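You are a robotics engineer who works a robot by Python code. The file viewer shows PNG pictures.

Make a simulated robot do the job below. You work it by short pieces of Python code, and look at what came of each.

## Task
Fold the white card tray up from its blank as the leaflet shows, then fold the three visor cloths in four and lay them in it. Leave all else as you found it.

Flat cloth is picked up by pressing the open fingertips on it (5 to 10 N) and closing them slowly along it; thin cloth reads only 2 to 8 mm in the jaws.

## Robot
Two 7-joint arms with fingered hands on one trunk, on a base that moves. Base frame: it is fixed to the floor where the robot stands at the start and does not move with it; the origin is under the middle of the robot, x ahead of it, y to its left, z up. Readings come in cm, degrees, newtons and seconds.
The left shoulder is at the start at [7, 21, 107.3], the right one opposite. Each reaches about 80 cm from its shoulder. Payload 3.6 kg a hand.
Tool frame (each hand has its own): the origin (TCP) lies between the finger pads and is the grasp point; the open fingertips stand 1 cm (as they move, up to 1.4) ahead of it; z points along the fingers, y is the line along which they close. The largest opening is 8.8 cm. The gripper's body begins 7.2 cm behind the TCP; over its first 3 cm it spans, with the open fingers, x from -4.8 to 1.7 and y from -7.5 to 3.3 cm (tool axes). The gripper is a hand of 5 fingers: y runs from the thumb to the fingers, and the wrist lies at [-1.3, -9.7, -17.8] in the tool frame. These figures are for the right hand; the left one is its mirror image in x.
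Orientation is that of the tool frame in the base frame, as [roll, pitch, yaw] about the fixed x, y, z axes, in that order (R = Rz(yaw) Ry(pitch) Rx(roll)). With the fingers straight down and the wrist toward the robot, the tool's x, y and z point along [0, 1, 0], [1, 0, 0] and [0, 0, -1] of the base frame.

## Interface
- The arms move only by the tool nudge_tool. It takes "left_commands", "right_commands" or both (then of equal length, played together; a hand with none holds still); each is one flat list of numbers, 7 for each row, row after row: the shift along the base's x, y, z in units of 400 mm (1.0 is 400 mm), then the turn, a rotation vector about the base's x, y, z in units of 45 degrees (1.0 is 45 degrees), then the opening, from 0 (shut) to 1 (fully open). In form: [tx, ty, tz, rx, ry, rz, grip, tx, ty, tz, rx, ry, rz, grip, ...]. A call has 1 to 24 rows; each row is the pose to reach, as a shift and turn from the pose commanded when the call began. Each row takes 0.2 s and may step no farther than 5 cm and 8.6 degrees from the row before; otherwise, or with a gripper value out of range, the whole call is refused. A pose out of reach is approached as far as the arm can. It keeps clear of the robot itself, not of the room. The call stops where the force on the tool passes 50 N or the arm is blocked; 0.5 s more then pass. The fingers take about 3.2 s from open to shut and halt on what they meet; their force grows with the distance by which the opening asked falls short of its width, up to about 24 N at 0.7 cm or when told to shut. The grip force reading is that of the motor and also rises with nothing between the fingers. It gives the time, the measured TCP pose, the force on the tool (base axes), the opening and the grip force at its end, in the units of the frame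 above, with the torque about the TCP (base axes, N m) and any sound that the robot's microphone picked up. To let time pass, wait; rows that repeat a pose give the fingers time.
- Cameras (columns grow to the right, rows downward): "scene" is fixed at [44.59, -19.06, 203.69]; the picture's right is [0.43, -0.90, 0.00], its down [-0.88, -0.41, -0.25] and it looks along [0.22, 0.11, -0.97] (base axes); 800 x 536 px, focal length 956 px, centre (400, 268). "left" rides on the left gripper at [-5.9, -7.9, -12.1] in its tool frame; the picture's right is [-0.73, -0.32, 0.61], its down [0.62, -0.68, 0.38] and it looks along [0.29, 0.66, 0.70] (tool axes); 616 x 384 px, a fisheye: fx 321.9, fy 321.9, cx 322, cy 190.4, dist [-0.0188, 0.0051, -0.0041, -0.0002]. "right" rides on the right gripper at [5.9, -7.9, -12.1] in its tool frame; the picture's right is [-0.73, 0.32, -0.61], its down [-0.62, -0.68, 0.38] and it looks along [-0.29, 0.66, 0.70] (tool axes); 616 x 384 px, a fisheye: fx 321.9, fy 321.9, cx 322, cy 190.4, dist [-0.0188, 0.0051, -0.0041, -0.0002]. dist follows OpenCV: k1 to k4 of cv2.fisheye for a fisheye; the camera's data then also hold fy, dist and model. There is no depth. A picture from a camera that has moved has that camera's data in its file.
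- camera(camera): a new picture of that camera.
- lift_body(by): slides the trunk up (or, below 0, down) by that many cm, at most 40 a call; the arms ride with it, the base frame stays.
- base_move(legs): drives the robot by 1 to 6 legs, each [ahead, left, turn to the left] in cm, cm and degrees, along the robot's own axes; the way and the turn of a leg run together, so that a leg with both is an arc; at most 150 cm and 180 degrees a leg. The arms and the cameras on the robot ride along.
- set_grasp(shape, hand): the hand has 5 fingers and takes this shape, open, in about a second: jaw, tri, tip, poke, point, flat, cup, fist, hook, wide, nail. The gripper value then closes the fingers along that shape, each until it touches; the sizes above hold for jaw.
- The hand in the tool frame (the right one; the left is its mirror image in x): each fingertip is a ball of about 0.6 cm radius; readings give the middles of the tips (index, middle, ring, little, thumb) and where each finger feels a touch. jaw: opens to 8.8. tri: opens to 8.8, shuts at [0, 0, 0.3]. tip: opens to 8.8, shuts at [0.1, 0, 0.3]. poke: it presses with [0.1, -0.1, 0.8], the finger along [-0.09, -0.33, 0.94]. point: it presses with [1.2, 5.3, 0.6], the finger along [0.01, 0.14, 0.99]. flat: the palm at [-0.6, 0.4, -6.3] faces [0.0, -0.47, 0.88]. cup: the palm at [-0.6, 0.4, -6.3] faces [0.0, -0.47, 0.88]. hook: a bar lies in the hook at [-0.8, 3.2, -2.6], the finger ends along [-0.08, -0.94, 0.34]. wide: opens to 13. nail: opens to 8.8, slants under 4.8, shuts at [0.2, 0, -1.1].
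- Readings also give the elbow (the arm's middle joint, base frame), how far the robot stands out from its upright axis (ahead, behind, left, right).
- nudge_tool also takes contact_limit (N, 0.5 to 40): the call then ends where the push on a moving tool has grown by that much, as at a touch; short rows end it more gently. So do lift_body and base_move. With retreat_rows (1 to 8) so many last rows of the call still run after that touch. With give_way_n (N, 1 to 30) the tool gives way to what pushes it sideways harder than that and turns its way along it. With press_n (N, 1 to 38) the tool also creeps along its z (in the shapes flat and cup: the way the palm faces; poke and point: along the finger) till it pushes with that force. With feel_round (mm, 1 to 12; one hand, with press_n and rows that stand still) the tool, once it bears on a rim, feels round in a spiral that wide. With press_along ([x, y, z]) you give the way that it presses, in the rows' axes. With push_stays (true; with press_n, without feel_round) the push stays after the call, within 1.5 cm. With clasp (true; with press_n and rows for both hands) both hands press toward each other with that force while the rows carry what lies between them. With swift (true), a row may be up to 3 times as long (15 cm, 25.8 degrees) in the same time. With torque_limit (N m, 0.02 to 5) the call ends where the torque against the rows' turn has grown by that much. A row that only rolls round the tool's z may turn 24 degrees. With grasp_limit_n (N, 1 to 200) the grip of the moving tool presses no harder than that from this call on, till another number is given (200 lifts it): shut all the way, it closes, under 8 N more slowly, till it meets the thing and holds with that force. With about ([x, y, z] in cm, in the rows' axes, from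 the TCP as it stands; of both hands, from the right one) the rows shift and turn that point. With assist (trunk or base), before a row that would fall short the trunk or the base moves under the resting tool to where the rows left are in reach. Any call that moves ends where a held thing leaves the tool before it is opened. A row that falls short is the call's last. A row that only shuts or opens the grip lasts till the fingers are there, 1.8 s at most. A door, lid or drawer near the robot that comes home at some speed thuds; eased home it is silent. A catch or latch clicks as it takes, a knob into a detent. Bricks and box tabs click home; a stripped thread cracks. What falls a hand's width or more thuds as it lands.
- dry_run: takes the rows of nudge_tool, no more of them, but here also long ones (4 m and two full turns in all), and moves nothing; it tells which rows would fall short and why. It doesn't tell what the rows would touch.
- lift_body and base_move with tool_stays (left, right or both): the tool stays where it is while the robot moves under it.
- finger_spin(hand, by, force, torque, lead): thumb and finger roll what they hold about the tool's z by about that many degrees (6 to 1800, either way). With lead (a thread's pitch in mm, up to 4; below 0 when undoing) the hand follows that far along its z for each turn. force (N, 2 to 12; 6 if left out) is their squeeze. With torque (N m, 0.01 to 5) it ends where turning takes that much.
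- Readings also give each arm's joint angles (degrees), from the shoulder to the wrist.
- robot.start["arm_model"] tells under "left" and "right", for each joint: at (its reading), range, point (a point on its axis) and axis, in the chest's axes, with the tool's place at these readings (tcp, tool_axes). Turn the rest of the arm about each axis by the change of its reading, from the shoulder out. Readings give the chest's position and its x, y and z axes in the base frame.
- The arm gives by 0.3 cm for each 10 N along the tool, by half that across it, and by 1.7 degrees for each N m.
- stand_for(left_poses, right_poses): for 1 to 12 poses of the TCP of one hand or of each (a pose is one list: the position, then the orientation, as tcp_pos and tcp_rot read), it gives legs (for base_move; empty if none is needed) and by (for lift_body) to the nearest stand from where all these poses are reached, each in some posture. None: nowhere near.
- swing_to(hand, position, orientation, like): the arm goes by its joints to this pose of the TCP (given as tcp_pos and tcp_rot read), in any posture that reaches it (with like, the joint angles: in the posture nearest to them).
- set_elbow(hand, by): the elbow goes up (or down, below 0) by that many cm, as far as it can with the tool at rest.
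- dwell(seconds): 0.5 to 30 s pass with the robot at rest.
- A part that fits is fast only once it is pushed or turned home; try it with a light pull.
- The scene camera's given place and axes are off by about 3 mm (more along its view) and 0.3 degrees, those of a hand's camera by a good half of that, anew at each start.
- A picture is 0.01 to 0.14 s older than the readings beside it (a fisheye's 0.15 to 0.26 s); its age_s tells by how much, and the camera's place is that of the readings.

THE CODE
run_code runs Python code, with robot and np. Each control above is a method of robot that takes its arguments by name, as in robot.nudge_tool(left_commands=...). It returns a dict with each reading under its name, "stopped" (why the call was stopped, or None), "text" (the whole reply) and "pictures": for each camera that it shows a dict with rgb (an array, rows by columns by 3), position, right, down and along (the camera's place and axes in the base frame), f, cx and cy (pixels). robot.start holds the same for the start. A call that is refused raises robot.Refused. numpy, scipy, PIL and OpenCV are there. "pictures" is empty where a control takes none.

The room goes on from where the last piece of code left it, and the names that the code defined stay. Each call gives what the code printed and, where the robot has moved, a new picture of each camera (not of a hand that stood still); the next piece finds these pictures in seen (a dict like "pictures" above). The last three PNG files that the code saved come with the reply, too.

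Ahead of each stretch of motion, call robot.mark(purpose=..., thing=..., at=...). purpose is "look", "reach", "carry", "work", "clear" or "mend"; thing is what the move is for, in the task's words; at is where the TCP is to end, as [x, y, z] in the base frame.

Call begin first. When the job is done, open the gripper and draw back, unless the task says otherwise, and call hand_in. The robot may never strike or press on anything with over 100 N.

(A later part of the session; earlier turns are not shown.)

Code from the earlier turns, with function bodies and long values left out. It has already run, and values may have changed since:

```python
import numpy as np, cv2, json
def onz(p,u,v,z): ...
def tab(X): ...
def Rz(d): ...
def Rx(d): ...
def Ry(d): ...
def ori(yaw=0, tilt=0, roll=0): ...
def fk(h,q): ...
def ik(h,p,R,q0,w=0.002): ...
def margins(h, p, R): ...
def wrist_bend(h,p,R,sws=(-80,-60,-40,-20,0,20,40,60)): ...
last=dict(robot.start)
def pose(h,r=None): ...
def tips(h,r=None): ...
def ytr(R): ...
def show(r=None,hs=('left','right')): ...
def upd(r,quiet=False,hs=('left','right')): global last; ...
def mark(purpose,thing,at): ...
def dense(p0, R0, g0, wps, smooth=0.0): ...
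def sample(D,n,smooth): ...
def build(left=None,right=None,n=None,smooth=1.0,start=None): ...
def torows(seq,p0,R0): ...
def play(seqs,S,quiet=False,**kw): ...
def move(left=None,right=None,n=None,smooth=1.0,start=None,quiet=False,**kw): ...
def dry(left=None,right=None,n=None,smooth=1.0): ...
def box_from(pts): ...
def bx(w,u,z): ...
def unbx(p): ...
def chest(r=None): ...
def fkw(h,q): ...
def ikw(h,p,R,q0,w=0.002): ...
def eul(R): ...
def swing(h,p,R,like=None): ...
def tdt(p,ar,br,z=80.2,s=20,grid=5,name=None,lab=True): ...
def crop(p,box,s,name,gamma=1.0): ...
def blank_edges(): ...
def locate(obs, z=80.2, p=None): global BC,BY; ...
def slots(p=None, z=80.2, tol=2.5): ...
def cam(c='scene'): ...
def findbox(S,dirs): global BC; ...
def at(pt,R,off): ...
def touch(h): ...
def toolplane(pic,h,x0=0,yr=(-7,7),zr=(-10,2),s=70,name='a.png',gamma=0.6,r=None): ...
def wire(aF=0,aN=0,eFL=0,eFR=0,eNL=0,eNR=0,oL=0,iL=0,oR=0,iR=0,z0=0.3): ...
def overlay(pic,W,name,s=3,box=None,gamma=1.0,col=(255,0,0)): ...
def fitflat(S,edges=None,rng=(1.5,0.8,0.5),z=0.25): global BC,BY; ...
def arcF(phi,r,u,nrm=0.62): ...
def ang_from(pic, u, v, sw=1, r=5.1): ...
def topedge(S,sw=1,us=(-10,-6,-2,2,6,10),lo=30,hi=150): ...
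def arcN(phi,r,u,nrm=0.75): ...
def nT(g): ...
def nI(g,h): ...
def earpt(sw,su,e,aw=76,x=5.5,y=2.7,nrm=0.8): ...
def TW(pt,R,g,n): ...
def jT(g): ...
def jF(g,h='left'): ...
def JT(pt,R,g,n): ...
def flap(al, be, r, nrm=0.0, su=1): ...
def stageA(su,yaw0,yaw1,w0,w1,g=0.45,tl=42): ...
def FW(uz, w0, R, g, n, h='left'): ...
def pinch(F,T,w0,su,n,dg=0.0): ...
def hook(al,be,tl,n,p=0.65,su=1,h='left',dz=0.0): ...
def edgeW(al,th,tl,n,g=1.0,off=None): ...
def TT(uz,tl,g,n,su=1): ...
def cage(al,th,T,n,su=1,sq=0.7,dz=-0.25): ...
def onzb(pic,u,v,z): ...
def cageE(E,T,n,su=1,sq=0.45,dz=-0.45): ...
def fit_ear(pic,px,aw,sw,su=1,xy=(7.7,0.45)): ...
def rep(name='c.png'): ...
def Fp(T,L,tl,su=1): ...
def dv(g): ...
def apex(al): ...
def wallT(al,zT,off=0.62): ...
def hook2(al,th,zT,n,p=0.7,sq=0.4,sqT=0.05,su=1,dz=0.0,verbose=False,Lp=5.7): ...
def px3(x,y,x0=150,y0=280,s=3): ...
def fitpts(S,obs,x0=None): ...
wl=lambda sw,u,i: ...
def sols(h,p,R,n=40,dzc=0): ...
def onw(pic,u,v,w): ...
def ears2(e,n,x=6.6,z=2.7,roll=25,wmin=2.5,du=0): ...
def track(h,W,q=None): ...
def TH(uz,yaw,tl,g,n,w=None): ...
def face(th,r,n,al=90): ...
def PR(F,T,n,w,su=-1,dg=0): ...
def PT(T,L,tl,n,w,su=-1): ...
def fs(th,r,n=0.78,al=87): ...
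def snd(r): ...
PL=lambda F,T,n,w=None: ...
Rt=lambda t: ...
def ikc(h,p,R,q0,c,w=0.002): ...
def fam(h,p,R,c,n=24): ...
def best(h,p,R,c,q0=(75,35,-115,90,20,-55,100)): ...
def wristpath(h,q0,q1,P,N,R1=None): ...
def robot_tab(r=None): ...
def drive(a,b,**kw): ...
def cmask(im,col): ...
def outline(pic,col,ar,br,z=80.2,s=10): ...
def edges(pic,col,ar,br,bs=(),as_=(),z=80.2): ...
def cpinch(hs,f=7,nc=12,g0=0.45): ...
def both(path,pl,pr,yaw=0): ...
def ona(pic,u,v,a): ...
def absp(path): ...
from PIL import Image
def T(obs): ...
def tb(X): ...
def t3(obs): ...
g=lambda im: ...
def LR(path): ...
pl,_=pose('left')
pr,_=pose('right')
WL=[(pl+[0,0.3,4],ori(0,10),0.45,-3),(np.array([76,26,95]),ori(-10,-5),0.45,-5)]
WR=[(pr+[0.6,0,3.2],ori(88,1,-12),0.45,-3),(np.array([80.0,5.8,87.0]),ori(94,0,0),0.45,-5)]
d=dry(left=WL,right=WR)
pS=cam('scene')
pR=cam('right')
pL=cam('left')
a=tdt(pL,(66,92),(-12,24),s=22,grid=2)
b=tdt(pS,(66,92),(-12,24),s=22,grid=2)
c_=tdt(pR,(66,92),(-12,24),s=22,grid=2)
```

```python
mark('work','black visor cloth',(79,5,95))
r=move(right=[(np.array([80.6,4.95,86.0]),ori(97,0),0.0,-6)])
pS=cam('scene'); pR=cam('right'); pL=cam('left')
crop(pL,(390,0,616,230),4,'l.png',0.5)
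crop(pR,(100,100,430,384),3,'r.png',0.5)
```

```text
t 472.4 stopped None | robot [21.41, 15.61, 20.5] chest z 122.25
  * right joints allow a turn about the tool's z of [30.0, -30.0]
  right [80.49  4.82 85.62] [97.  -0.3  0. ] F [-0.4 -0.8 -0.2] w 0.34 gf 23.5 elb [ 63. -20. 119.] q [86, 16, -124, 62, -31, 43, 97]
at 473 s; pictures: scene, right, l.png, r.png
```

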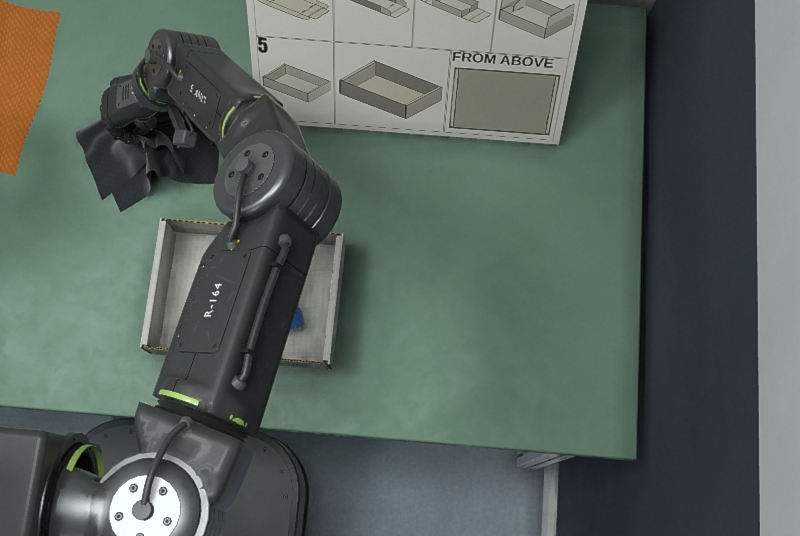

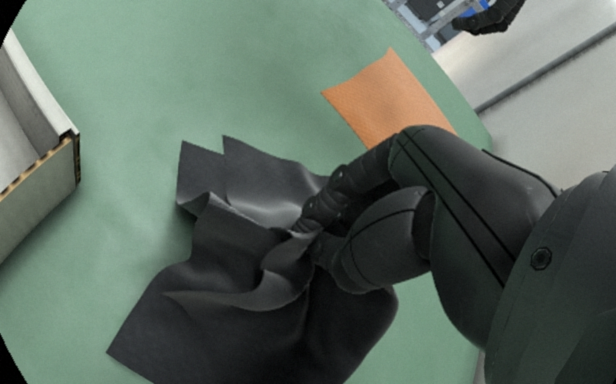

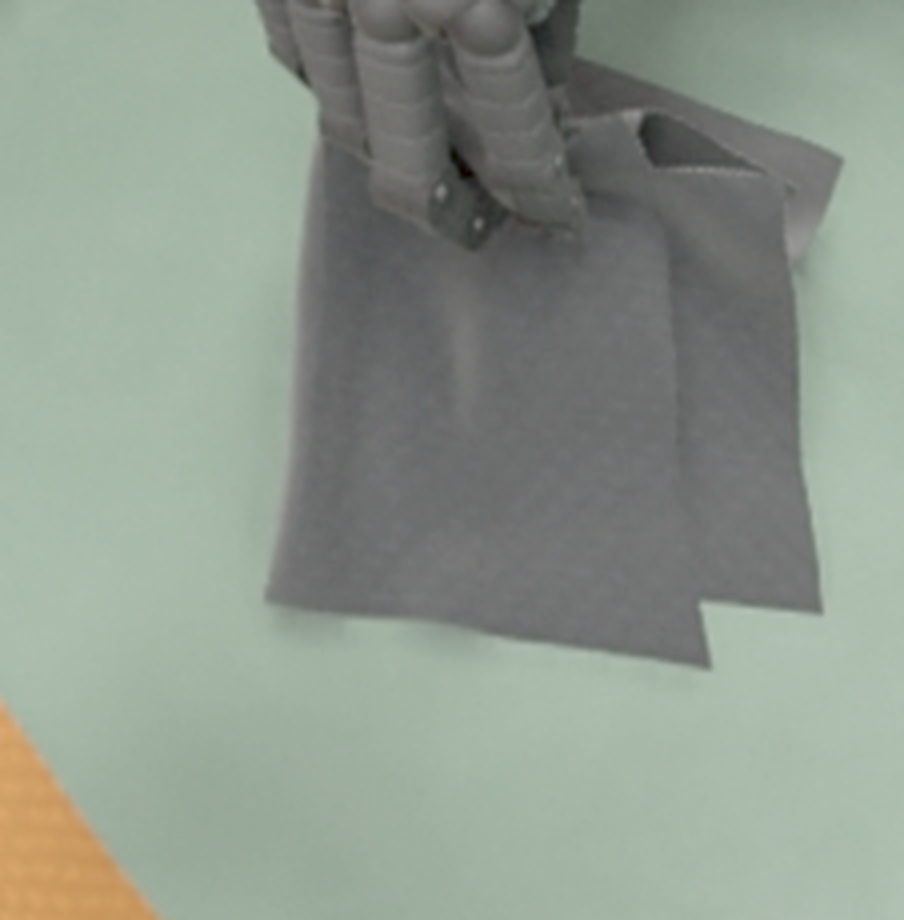

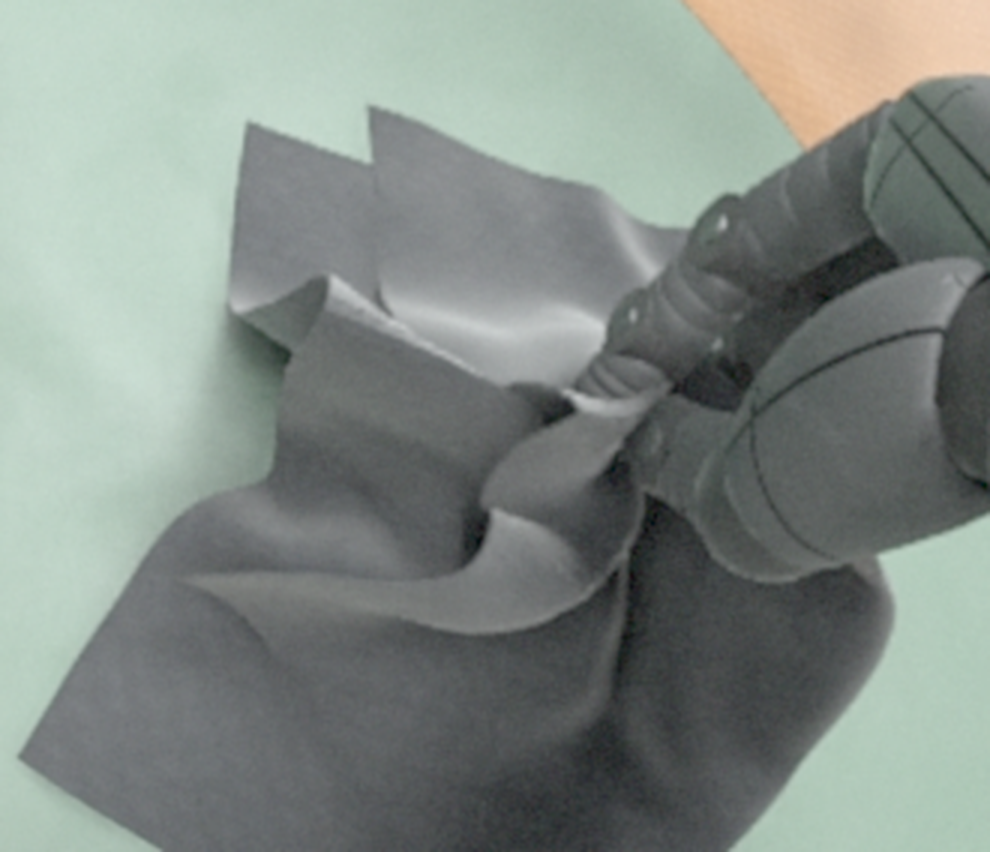

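```python
W=[(np.array([80.0,5.0,91.0]),ori(95,0),0.0,-4),(np.array([76.0,6.0,95.5]),ori(92,2),0.0,-4)]
r=move(right=W)
pS=cam('scene'); pR=cam('right'); pL=cam('left')
crop(pL,(430,0,616,160),5,'l.png',0.5)
crop(pR,(100,130,430,384),3,'r.png',0.5)
```

```text
t 474.8 stopped None | robot [21.41, 15.61, 20.5] chest z 122.25
  * right joints allow a turn about the tool's z of [30.0, -60.0]
  right [76.03  5.99 95.56] [92.   2.  -0.1] F [-0.4 -0.5  0.2] w 0.34 gf 23.5 elb [ 61. -24. 128.] q [104, 23, -128, 89, -32, 32, 114]
at 476 s; pictures: scene, right, l.png, r.png
```

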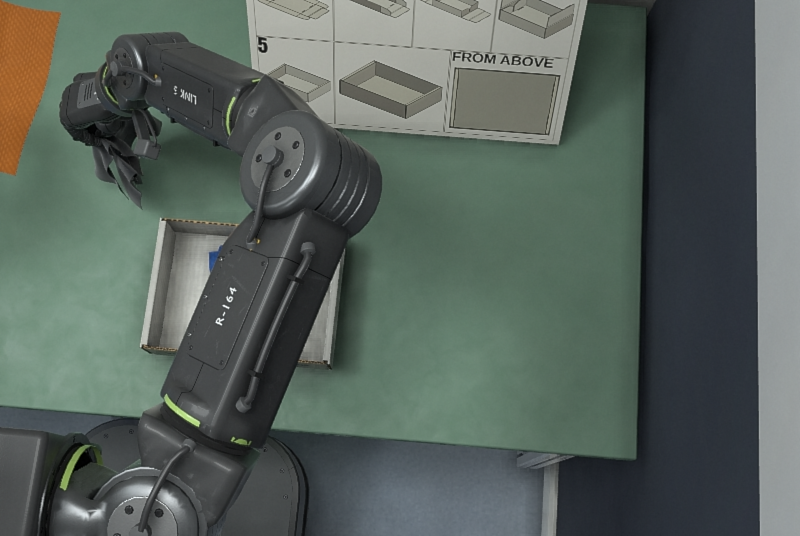

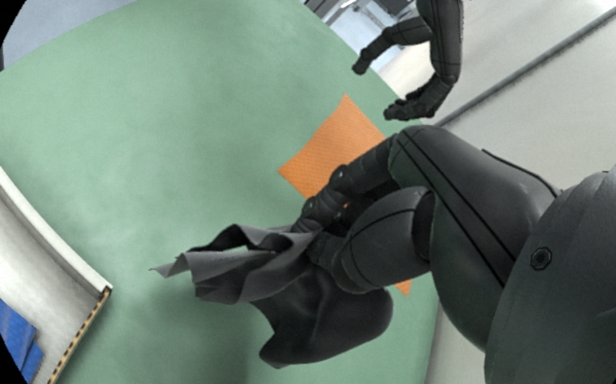

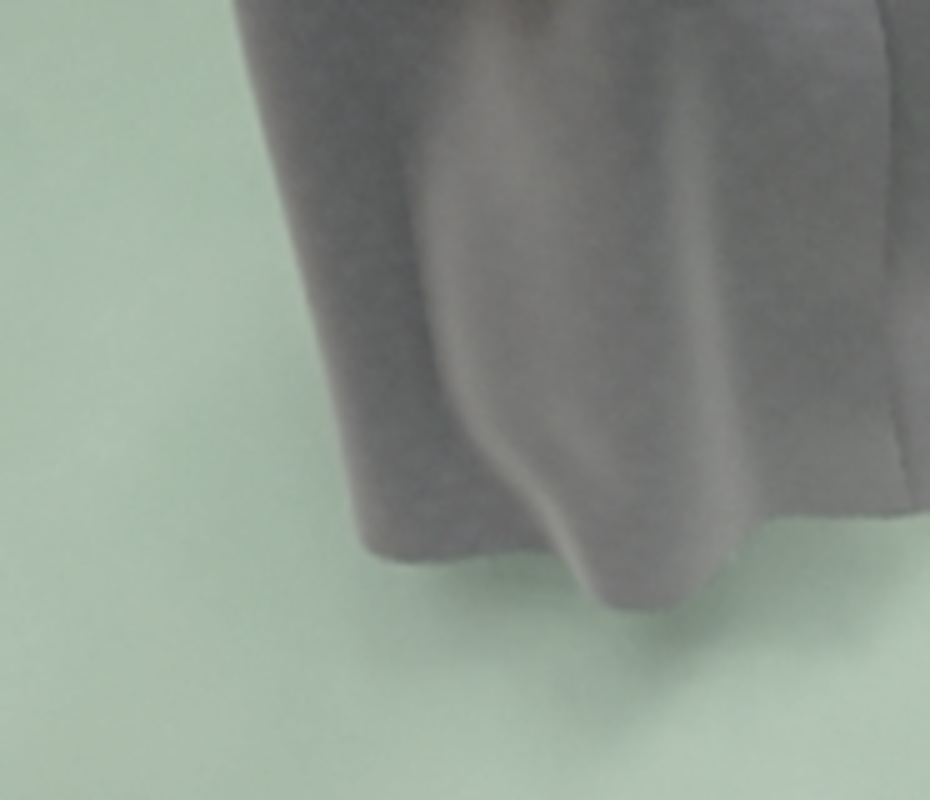

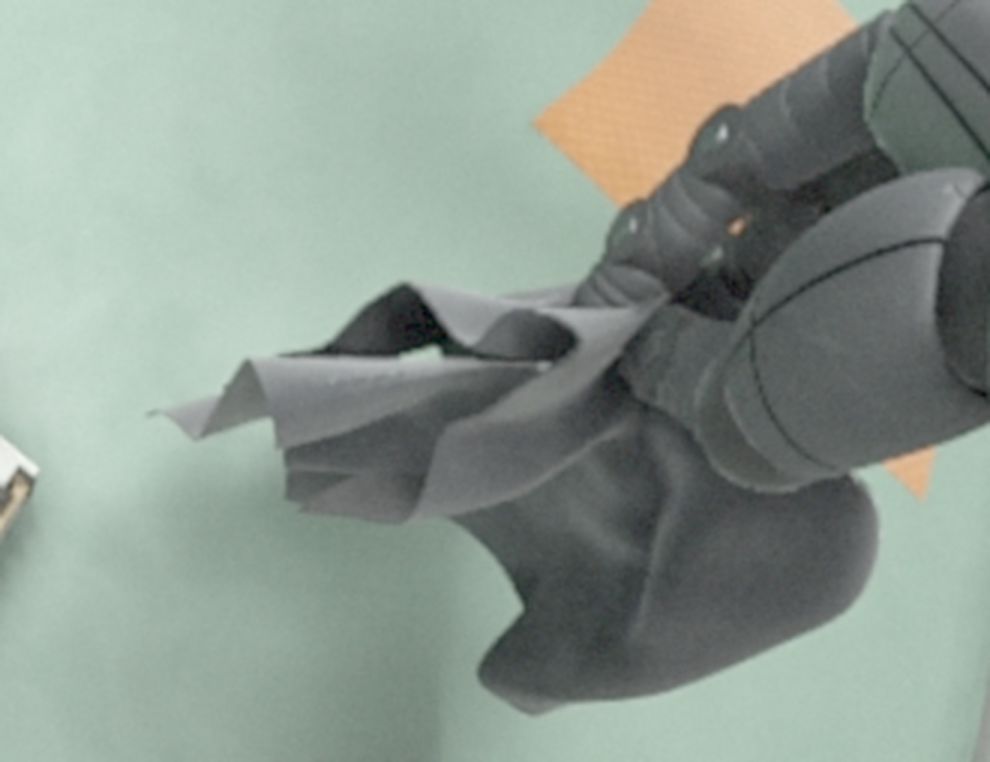

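```python
crop(pS,(50,90,190,225),7,'s.png',0.5)
crop(pR,(130,200,330,330),6,'r.png',0.5)
print(t3([(pR,149,268),(pS,141,209)]))
print(np.round(tips('right'),2).tolist())
```

```text
(array([70.5 ,  3.44, 84.66]), [0.09, 0.09])
[[75.24, 6.53, 95.35], [76.87, 7.18, 95.29], [78.28, 6.49, 95.44], [79.49, 6.59, 96.5], [76.21, 6.37, 95.77]]
at 476 s; pictures: s.png, r.png
```

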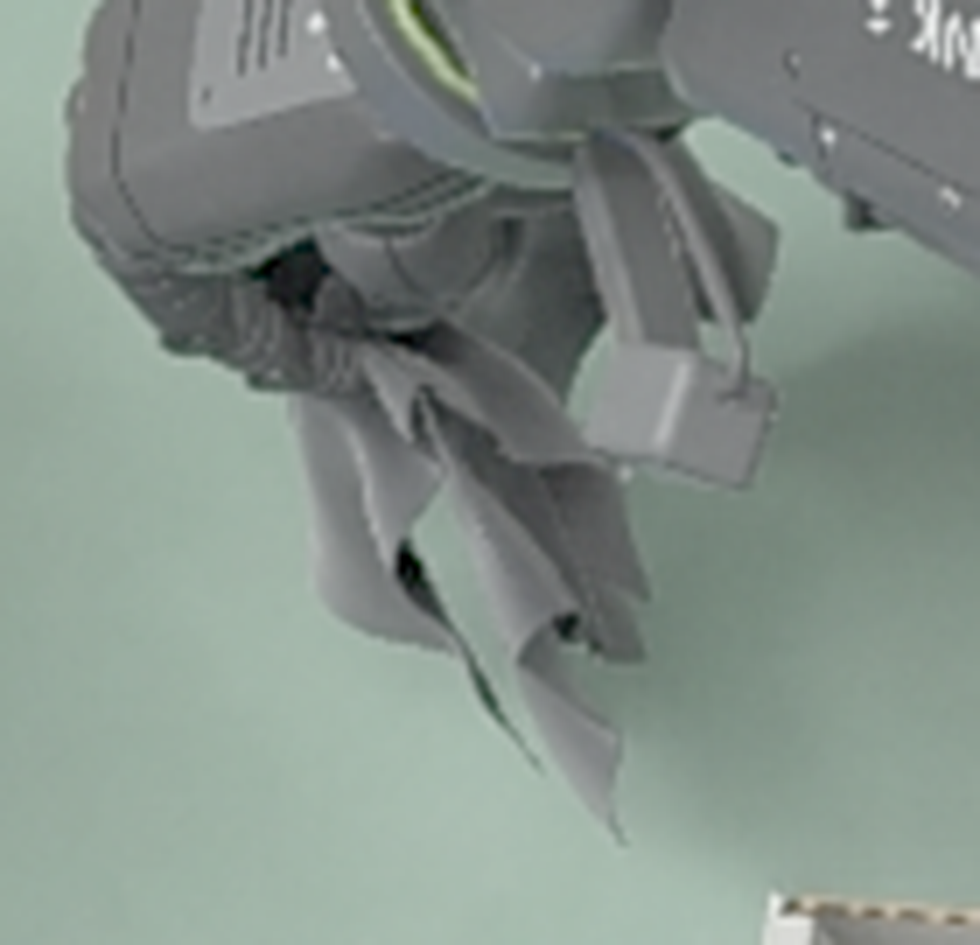

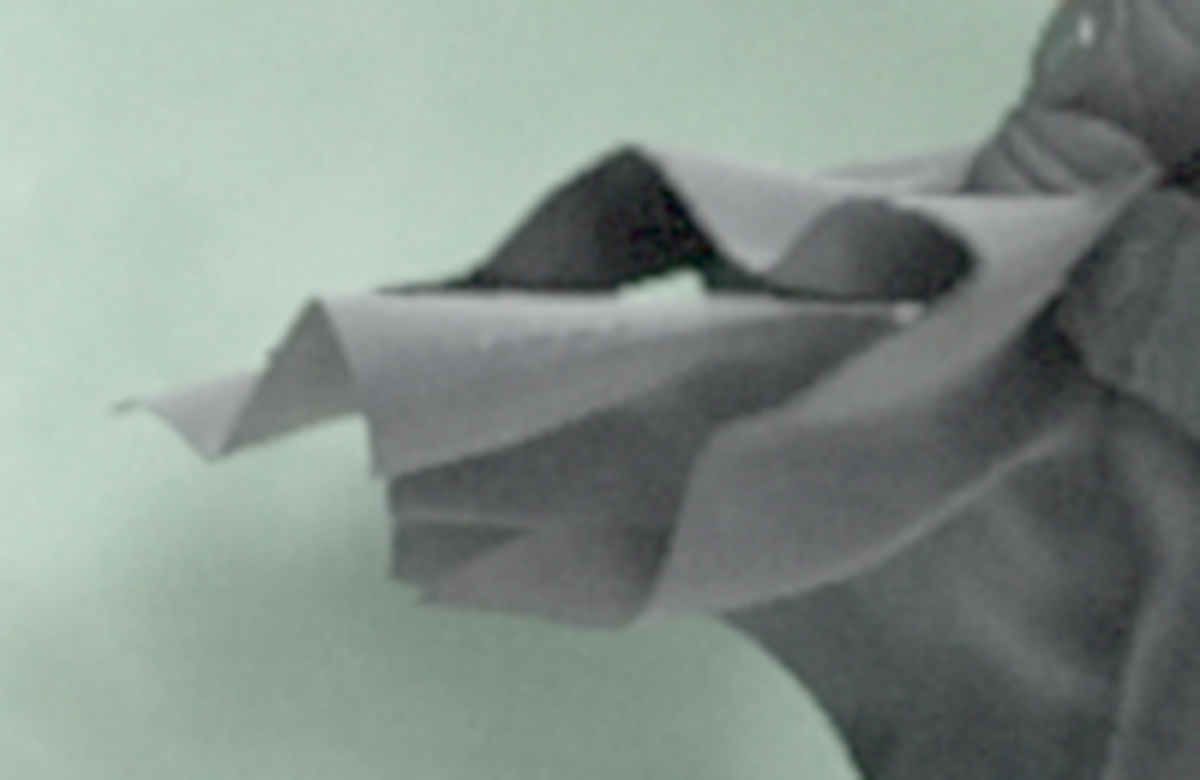

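```python
A=60.4
W=[(np.array([68,8.5,95.0]),ori(91,9),0.0,-4),(np.array([A+0.5,8.5,93.3]),ori(90,16),0.0,-4),(np.array([A,4.5,89.5]),ori(90,22),0.0,-4),(np.array([A,0,87.8]),ori(90,26),0.0,-3),(np.array([A,-4.5,85.8]),ori(90,28),0.0,-4)]
W2=[(np.array([A,-8.5,85.0]),ori(90,28),0.0,-3),(np.array([A,-12.3,83.3]),ori(90,28),0.0,-3)]
track('right',W+W2)
d=dry(right=W); d2=dry(right=W+W2)
if d['text'].startswith('every'):
    mark('carry','black visor cloth',(A,-12.3,83.3))
    r=move(right=W)
    pS=cam('scene'); pR=cam('right'); pL=cam('left')
    crop(pS,(90,210,300,375),5,'s.png',0.6)
    crop(pR,(100,130,430,384),3,'r.png',0.5)
```

```text
[ 106.   27. -131.  108.  -33.   15.  116.] 0.01 [ 60. -26. 128.]
[ 102.   33. -134.  122.  -36.   -0.  113.] 0.01 [ 59. -29. 126.]
[  82.   48. -122.  119.  -39.    9.   98.] 0.03 [ 55. -35. 118.]
[  68.   58. -110.  115.  -32.   21.   82.] 0.02 [ 49. -38. 115.]
[  60.   63. -104.  110.  -25.   30.   69.] 0.01 [ 46. -40. 114.]
[  58.   67. -102.  106.  -23.   37.   64.] 0.01 [ 45. -41. 114.]
[  55.   69. -101.  100.  -20.   43.   58.] 0.01 [ 44. -41. 114.]
19 rows: every row is in reach
right fingertips at the last pose, as now bent (base frame): [[57.1, 17.4, 85.8], [58.5, 18.4, 86.0], [60.1, 18.3, 85.8], [61.4, 18.3, 86.9], [58.2, 17.4, 86.1]]
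25 rows: every row is in reach
right fingertips at the last pose, as now bent (base frame): [[59.8, 10.1, 83.3], [61.3, 11.1, 83.5], [62.8, 11.0, 83.3], [64.2, 11.0, 84.4], [60.9, 10.1, 83.6]]
t 480.4 stopped None | robot [21.41, 15.61, 20.5] chest z 122.25
  * right joints allow a turn about the tool's z of [160.0, -230.0]
  right [60.39 -4.54 85.81] [90.2 28.1 -0.5] F [-0.7 -0.7 -0.7] w 0.34 gf 24.1 elb [ 46. -40. 113.] q [56, 64, -99, 110, -29, 30, 72]
at 481 s; pictures: scene, right, s.png, r.png
```

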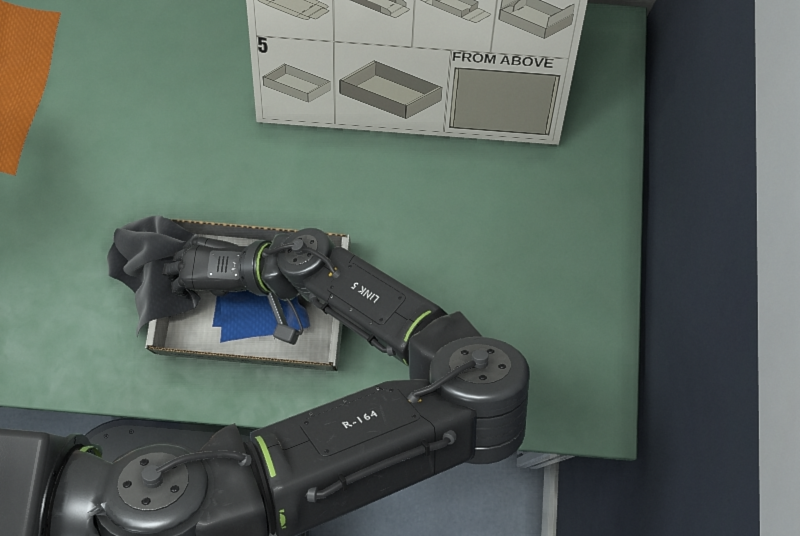

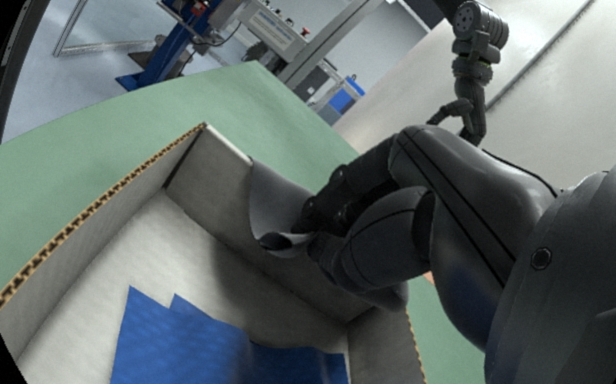

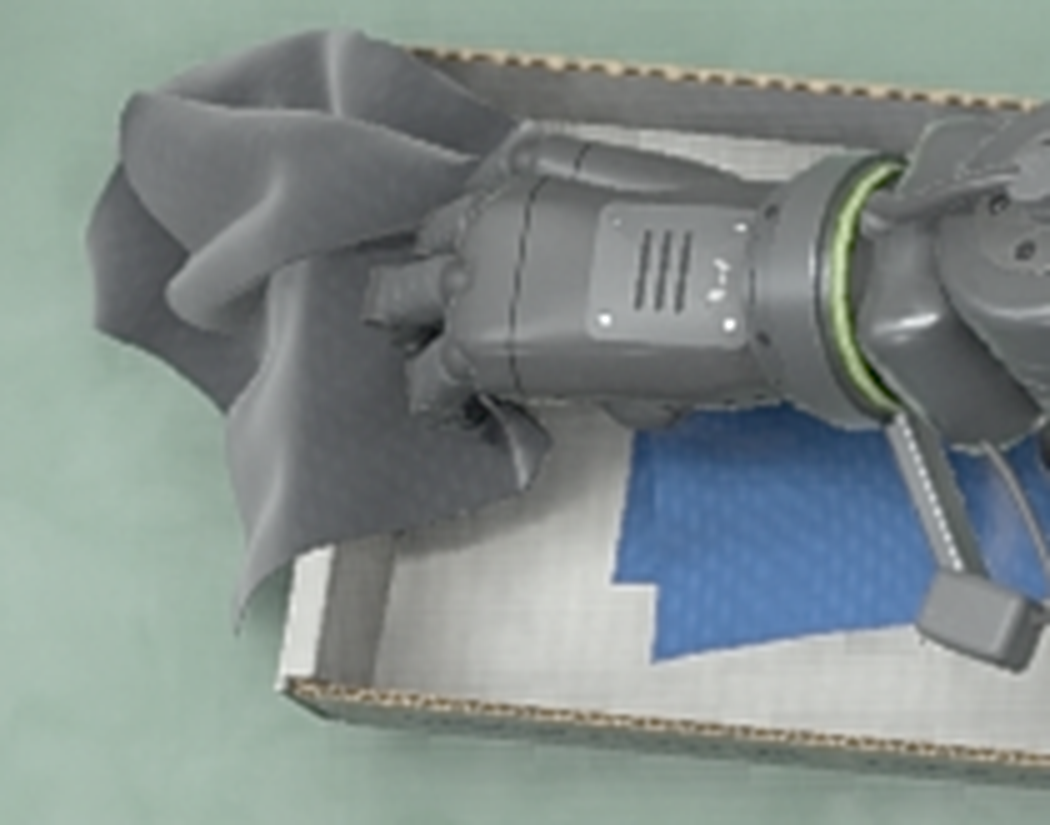

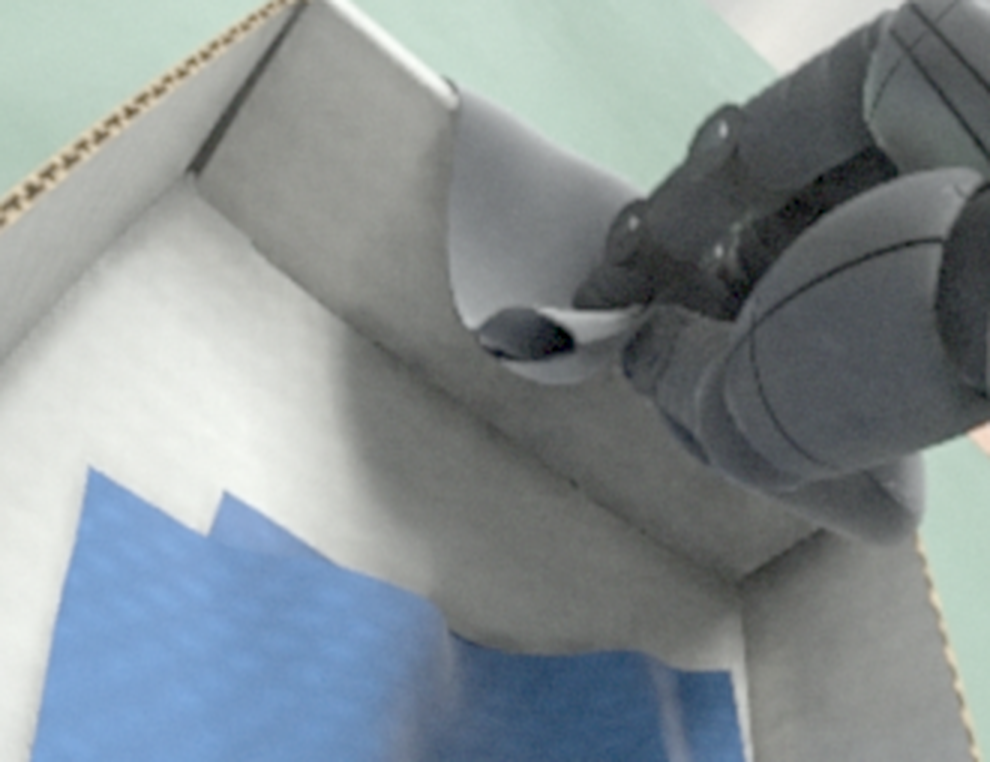

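```python
pS=cam('scene'); pR=cam('right'); pL=cam('left')
Image.fromarray(g(pL['rgb'])).resize((1232,768),Image.BICUBIC).save('l.png')
crop(pS,(95,205,215,350),7,'s.png',0.5)
crop(pR,(220,130,420,330),5,'r.png',0.45)
print(last['text'][:1200])
```

```text
time: 480.4
left_tcp_pos: [62.03, 51.08, 94.87]
left_tcp_rot: [-175.3, 0.1, 100.3]
left_ft_force: [-0.8, -0.2, -1.2]
left_ft_torque: [0.02, -0.18, 0.0]
left_grip_width: 3.94
left_finger_force: 0.0
left_shape: jaw
left_fingertips: [[-0.49, 2.51, 0.27], [0.88, 2.62, 0.26], [2.31, 2.6, 0.0], [3.51, 2.72, -1.02], [0.03, -2.68, 0.28]]
left_joint angles: [97.7, 54.1, -116.3, 116.3, 53.3, -53.0, 67.3]
left_elbow: [31.1, 66.7, 123.7]
right_tcp_pos: [58.13, 17.0, 85.81]
right_tcp_rot: [151.9, 0.4, -159.4]
right_ft_force: [-0.4, -0.9, -0.7]
right_ft_torque: [0.13, -0.01, -0.07]
right_grip_width: 0.34
right_finger_force: 24.1
right_shape: jaw
right_fingertips: [[0.77, 0.56, 0.23], [-0.88, 1.15, 0.31], [-2.27, 0.41, 0.14], [-3.48, 0.51, -0.92], [-0.19, 0.38, -0.2]]
right_joint angles: [56.2, 64.1, -99.0, 110.1, -29.3, 30.5, 71.8]
right_elbow: [56.8, -21.6, 113.0]
right joints allow a turn about the tool's z of: [160.0, -230.0]
trunk travel left (down, up): [-75.8, 18.2]
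robot x, y, heading: [21.41, 15.61, 20.5]
stands out: [56.0, 27.0, 52.0, 54.0]
chest position: [21.65, 15.71, 122.25]
chest axes: [[0.9359, 0.3523, -0.0024], [-0.3523, 0.9359, 0.0001], [0.0023, 0.0007, 1.0]]
at 481 s; pictures: l.png, s.png, r.png
```

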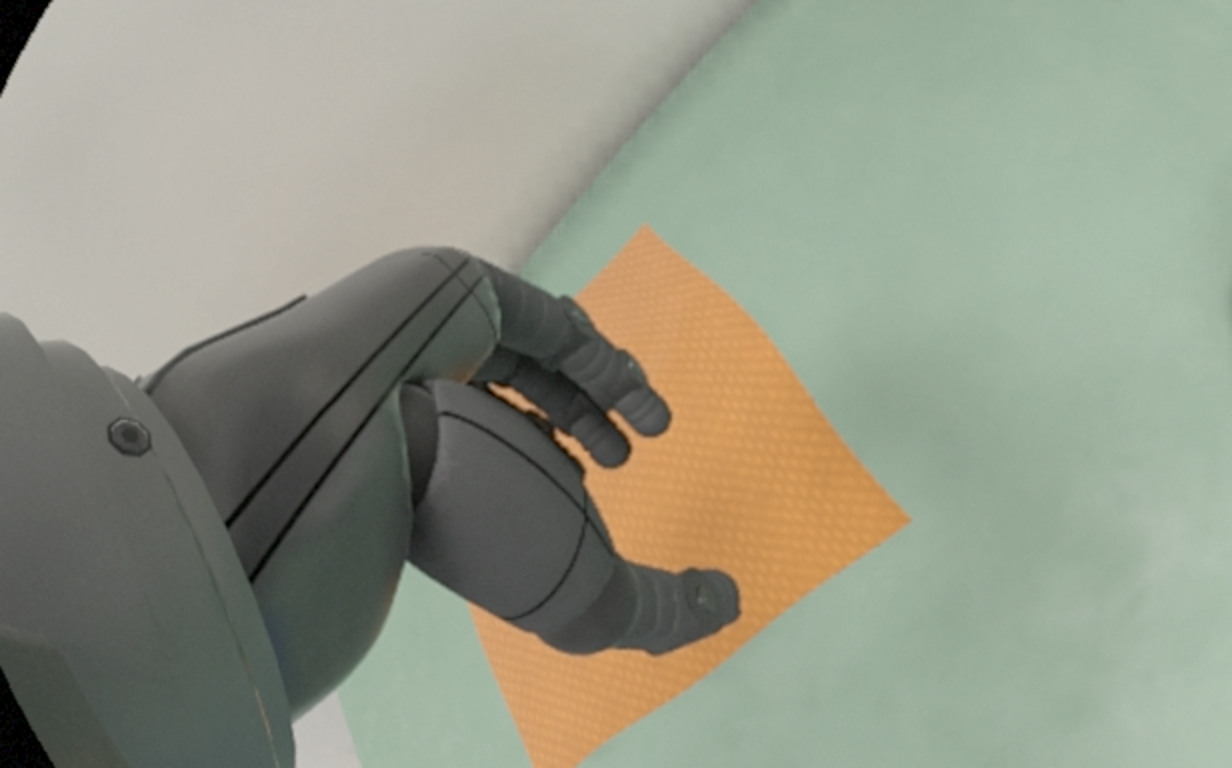

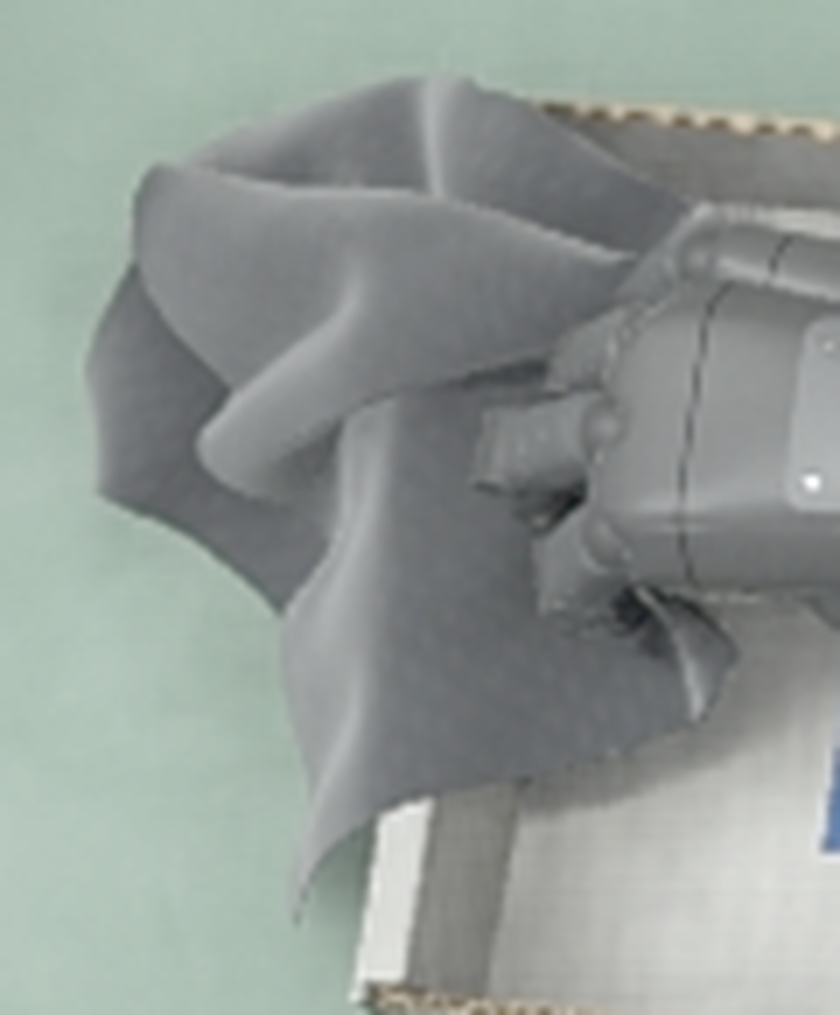

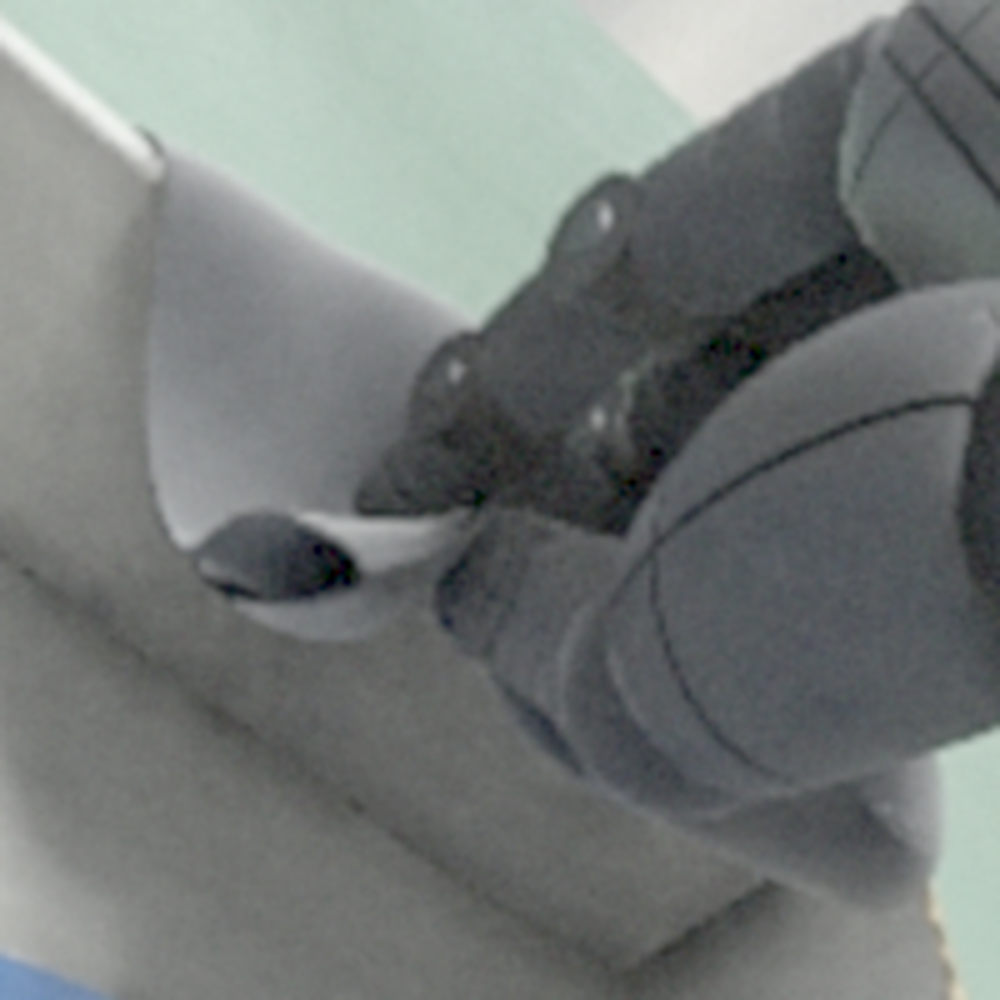

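```python
WR=[(np.array([60.6,-3.0,90.0]),ori(90,24),0.0,-3),(np.array([62,3.5,96.0]),ori(90,16),0.0,-5),(np.array([65,12,101.0]),ori(88,8),0.0,-6)]
WL=[(np.array([70,36,95]),ori(-35,0),0.45,-14)]
track('right',WR); track('left',WL)
d=dry(left=WL,right=WR)
if d['text'].startswith('every'):
    mark('mend','black visor cloth',(65,12,101))
    r=move(left=WL,right=WR)
    pS=cam('scene'); pR=cam('right'); pL=cam('left')
    Image.fromarray(g(np.vstack([pL['rgb'],pR['rgb']]))).resize((924,1152)).save('h.png')
    crop(pS,(0,140,260,380),4,'s.png',0.6)
```

```text
[  70.   64. -107.  118.  -40.   26.   90.] 0.02 [ 47. -40. 116.]
[ 105.   45. -133.  124.  -38.   11.  112.] 0.04 [ 56. -34. 126.]
[ 120.   19. -134.  117.  -28.    8.  128.] 0.01 [ 59. -22. 135.]
[  99.   81. -118.  120.   76.  -36.    8.] 0.05 [ 40.  58. 122.]
14 rows: every row is in reach
left fingertips at the last pose, as now bent (base frame): [[55.2, 57.3, 94.6], [55.6, 58.6, 94.7], [56.0, 59.9, 95.0], [56.4, 61.1, 96.0], [50.3, 59.0, 94.7]]
right fingertips at the last pose, as now bent (base frame): [[55.6, 34.5, 100.8], [57.0, 35.5, 100.8], [58.6, 35.3, 100.9], [59.9, 35.7, 102.0], [56.6, 34.6, 101.2]]
t 484.2 stopped None | robot [21.41, 15.61, 20.5] chest z 122.47
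  * left joints allow a turn about the tool's z of [120.0, -130.0]
  * right joints allow a turn about the tool's z of [10.0, -150.0]
  left [70.   36.08 95.02] [-34.8   0.1   0.3] F [-0.4 -0.  -0.7] w 3.94 gf 0.1 elb [ 40.  58. 122.] q [102, 82, -122, 121, 74, -35, 10]
  right [ 65.    12.09 100.95] [87.9  7.9  0.4] F [-0.6 -0.7  0.1] w 0.34 gf 24.9 elb [ 60. -23. 134.] q [116, 22, -130, 117, -54, 10, 152]
at 486 s; pictures: scene, right, left, h.png, s.png
```

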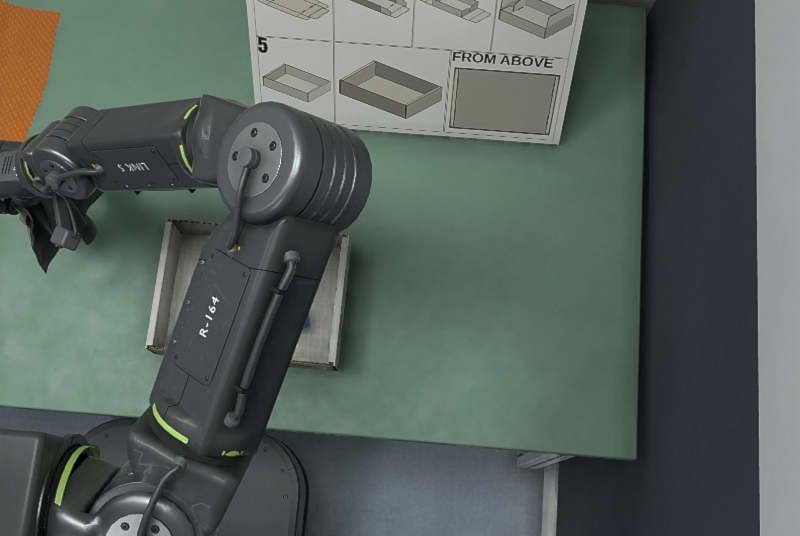

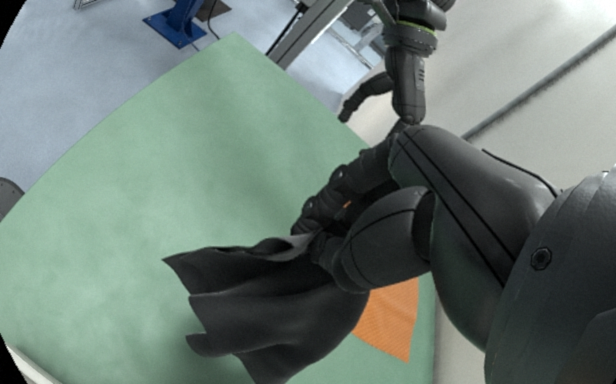

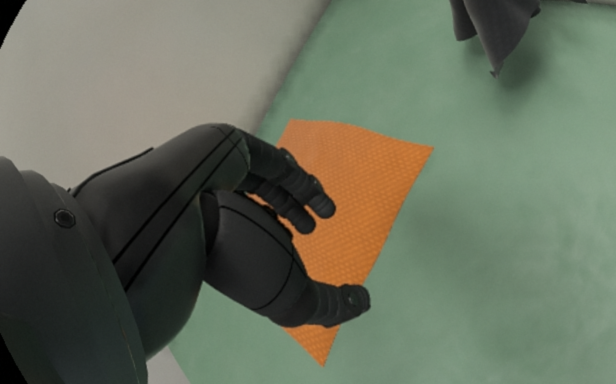

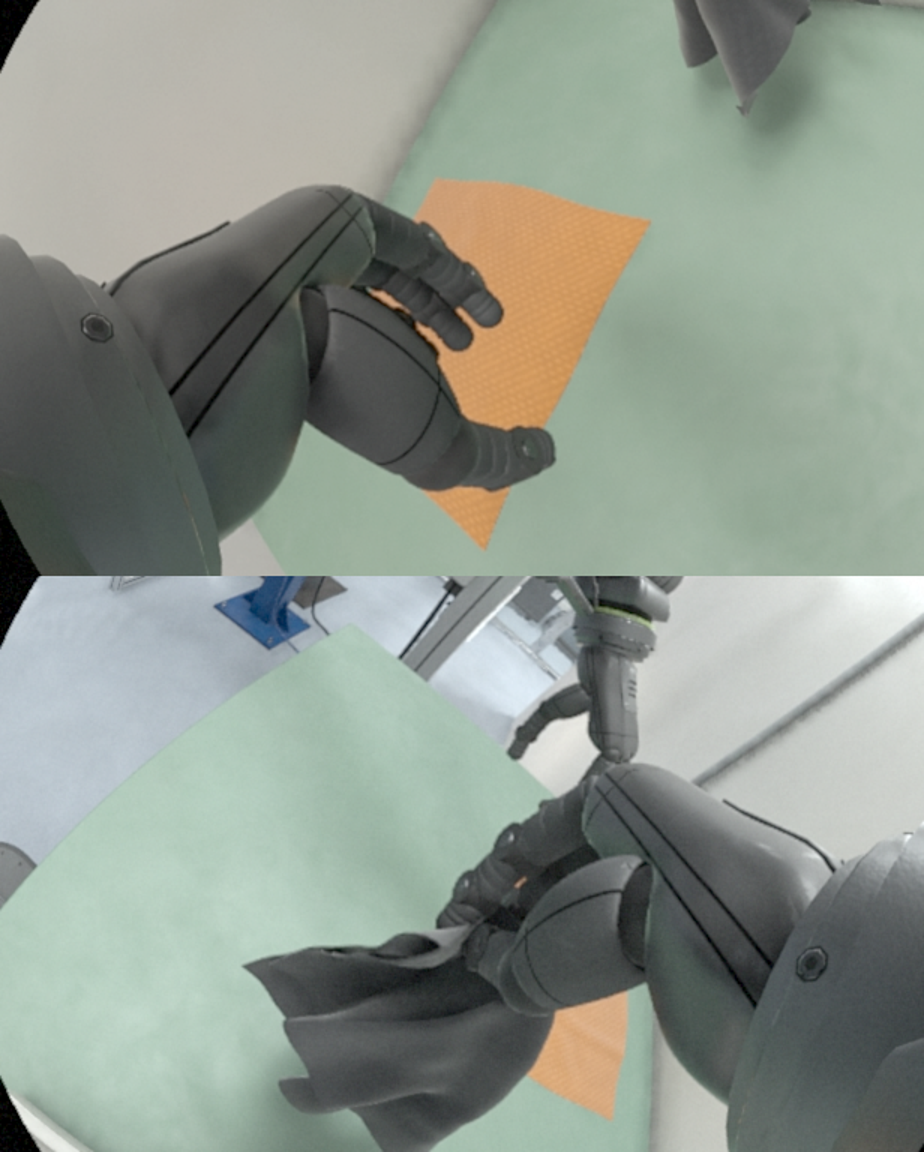

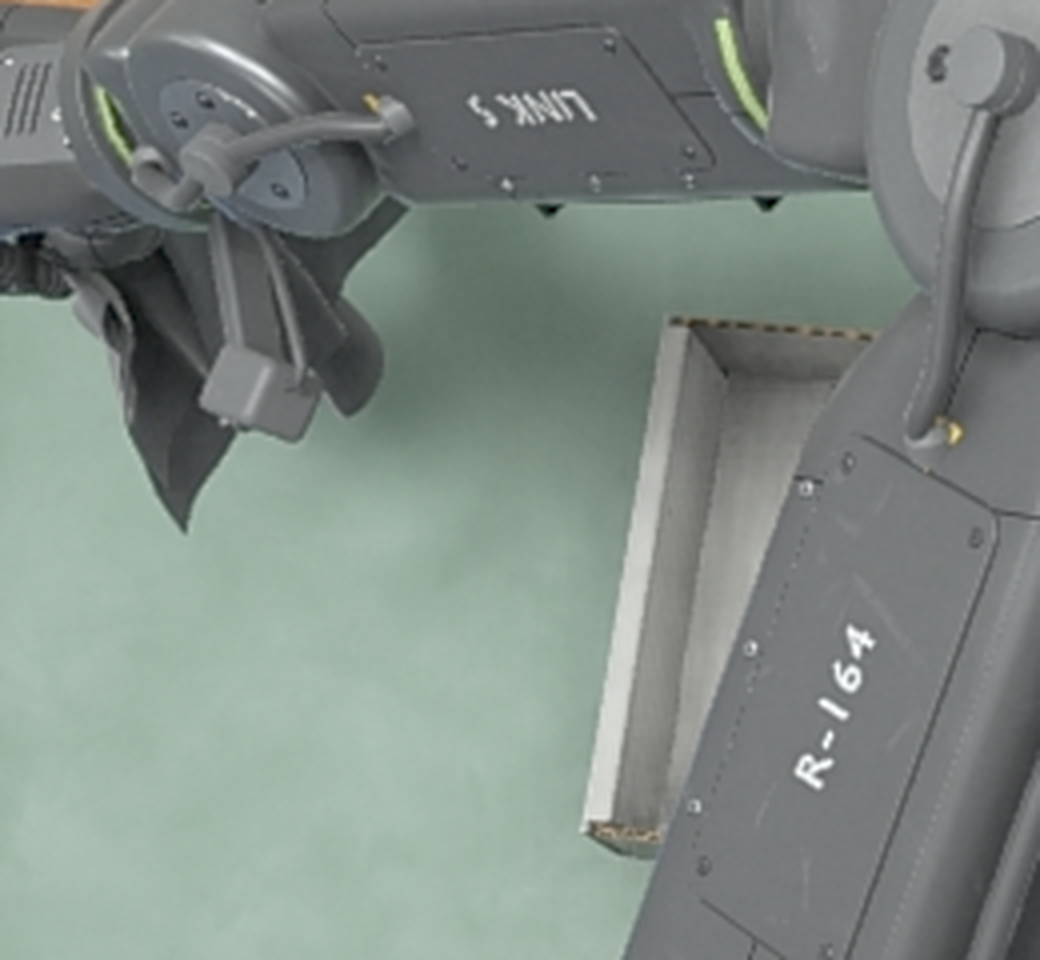

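```python
print(t3([(pR,163,259),(pS,46,273)]))
for z in (86,88,90,92,94): print(z,np.round(tab(onz(pR,163,259,z)),1),np.round(tab(onz(pS,46,273,z)),1))
print('low',np.round(tab(onz(pL,495,76,80.3)),1))
crop(pR,(140,200,380,384),5,'r.png',0.45)
c=chest()[0]
for rl in (40,-40): print(rl,np.round(ori(-90,0,rl),2))
```

```text
(array([59.76, 12.08, 90.36]), [0.14, 0.14])
86 [60.  14.1 86. ] [60.7 13.7 86. ]
88 [59.9 13.3 88. ] [60.2 12.9 88. ]
90 [59.8 12.4 90. ] [59.8 12.1 90. ]
92 [59.7 11.5 92. ] [59.4 11.3 92. ]
94 [59.6 10.6 94. ] [58.9 10.5 94. ]
low [70.6 13.3 80.3]
40 [[ 0.77  0.    0.64]
 [ 0.   -1.    0.  ]
 [ 0.64  0.   -0.77]]
-40 [[ 0.77  0.   -0.64]
 [ 0.   -1.   -0.  ]
 [-0.64  0.   -0.77]]
at 486 s; pictures: r.png
```

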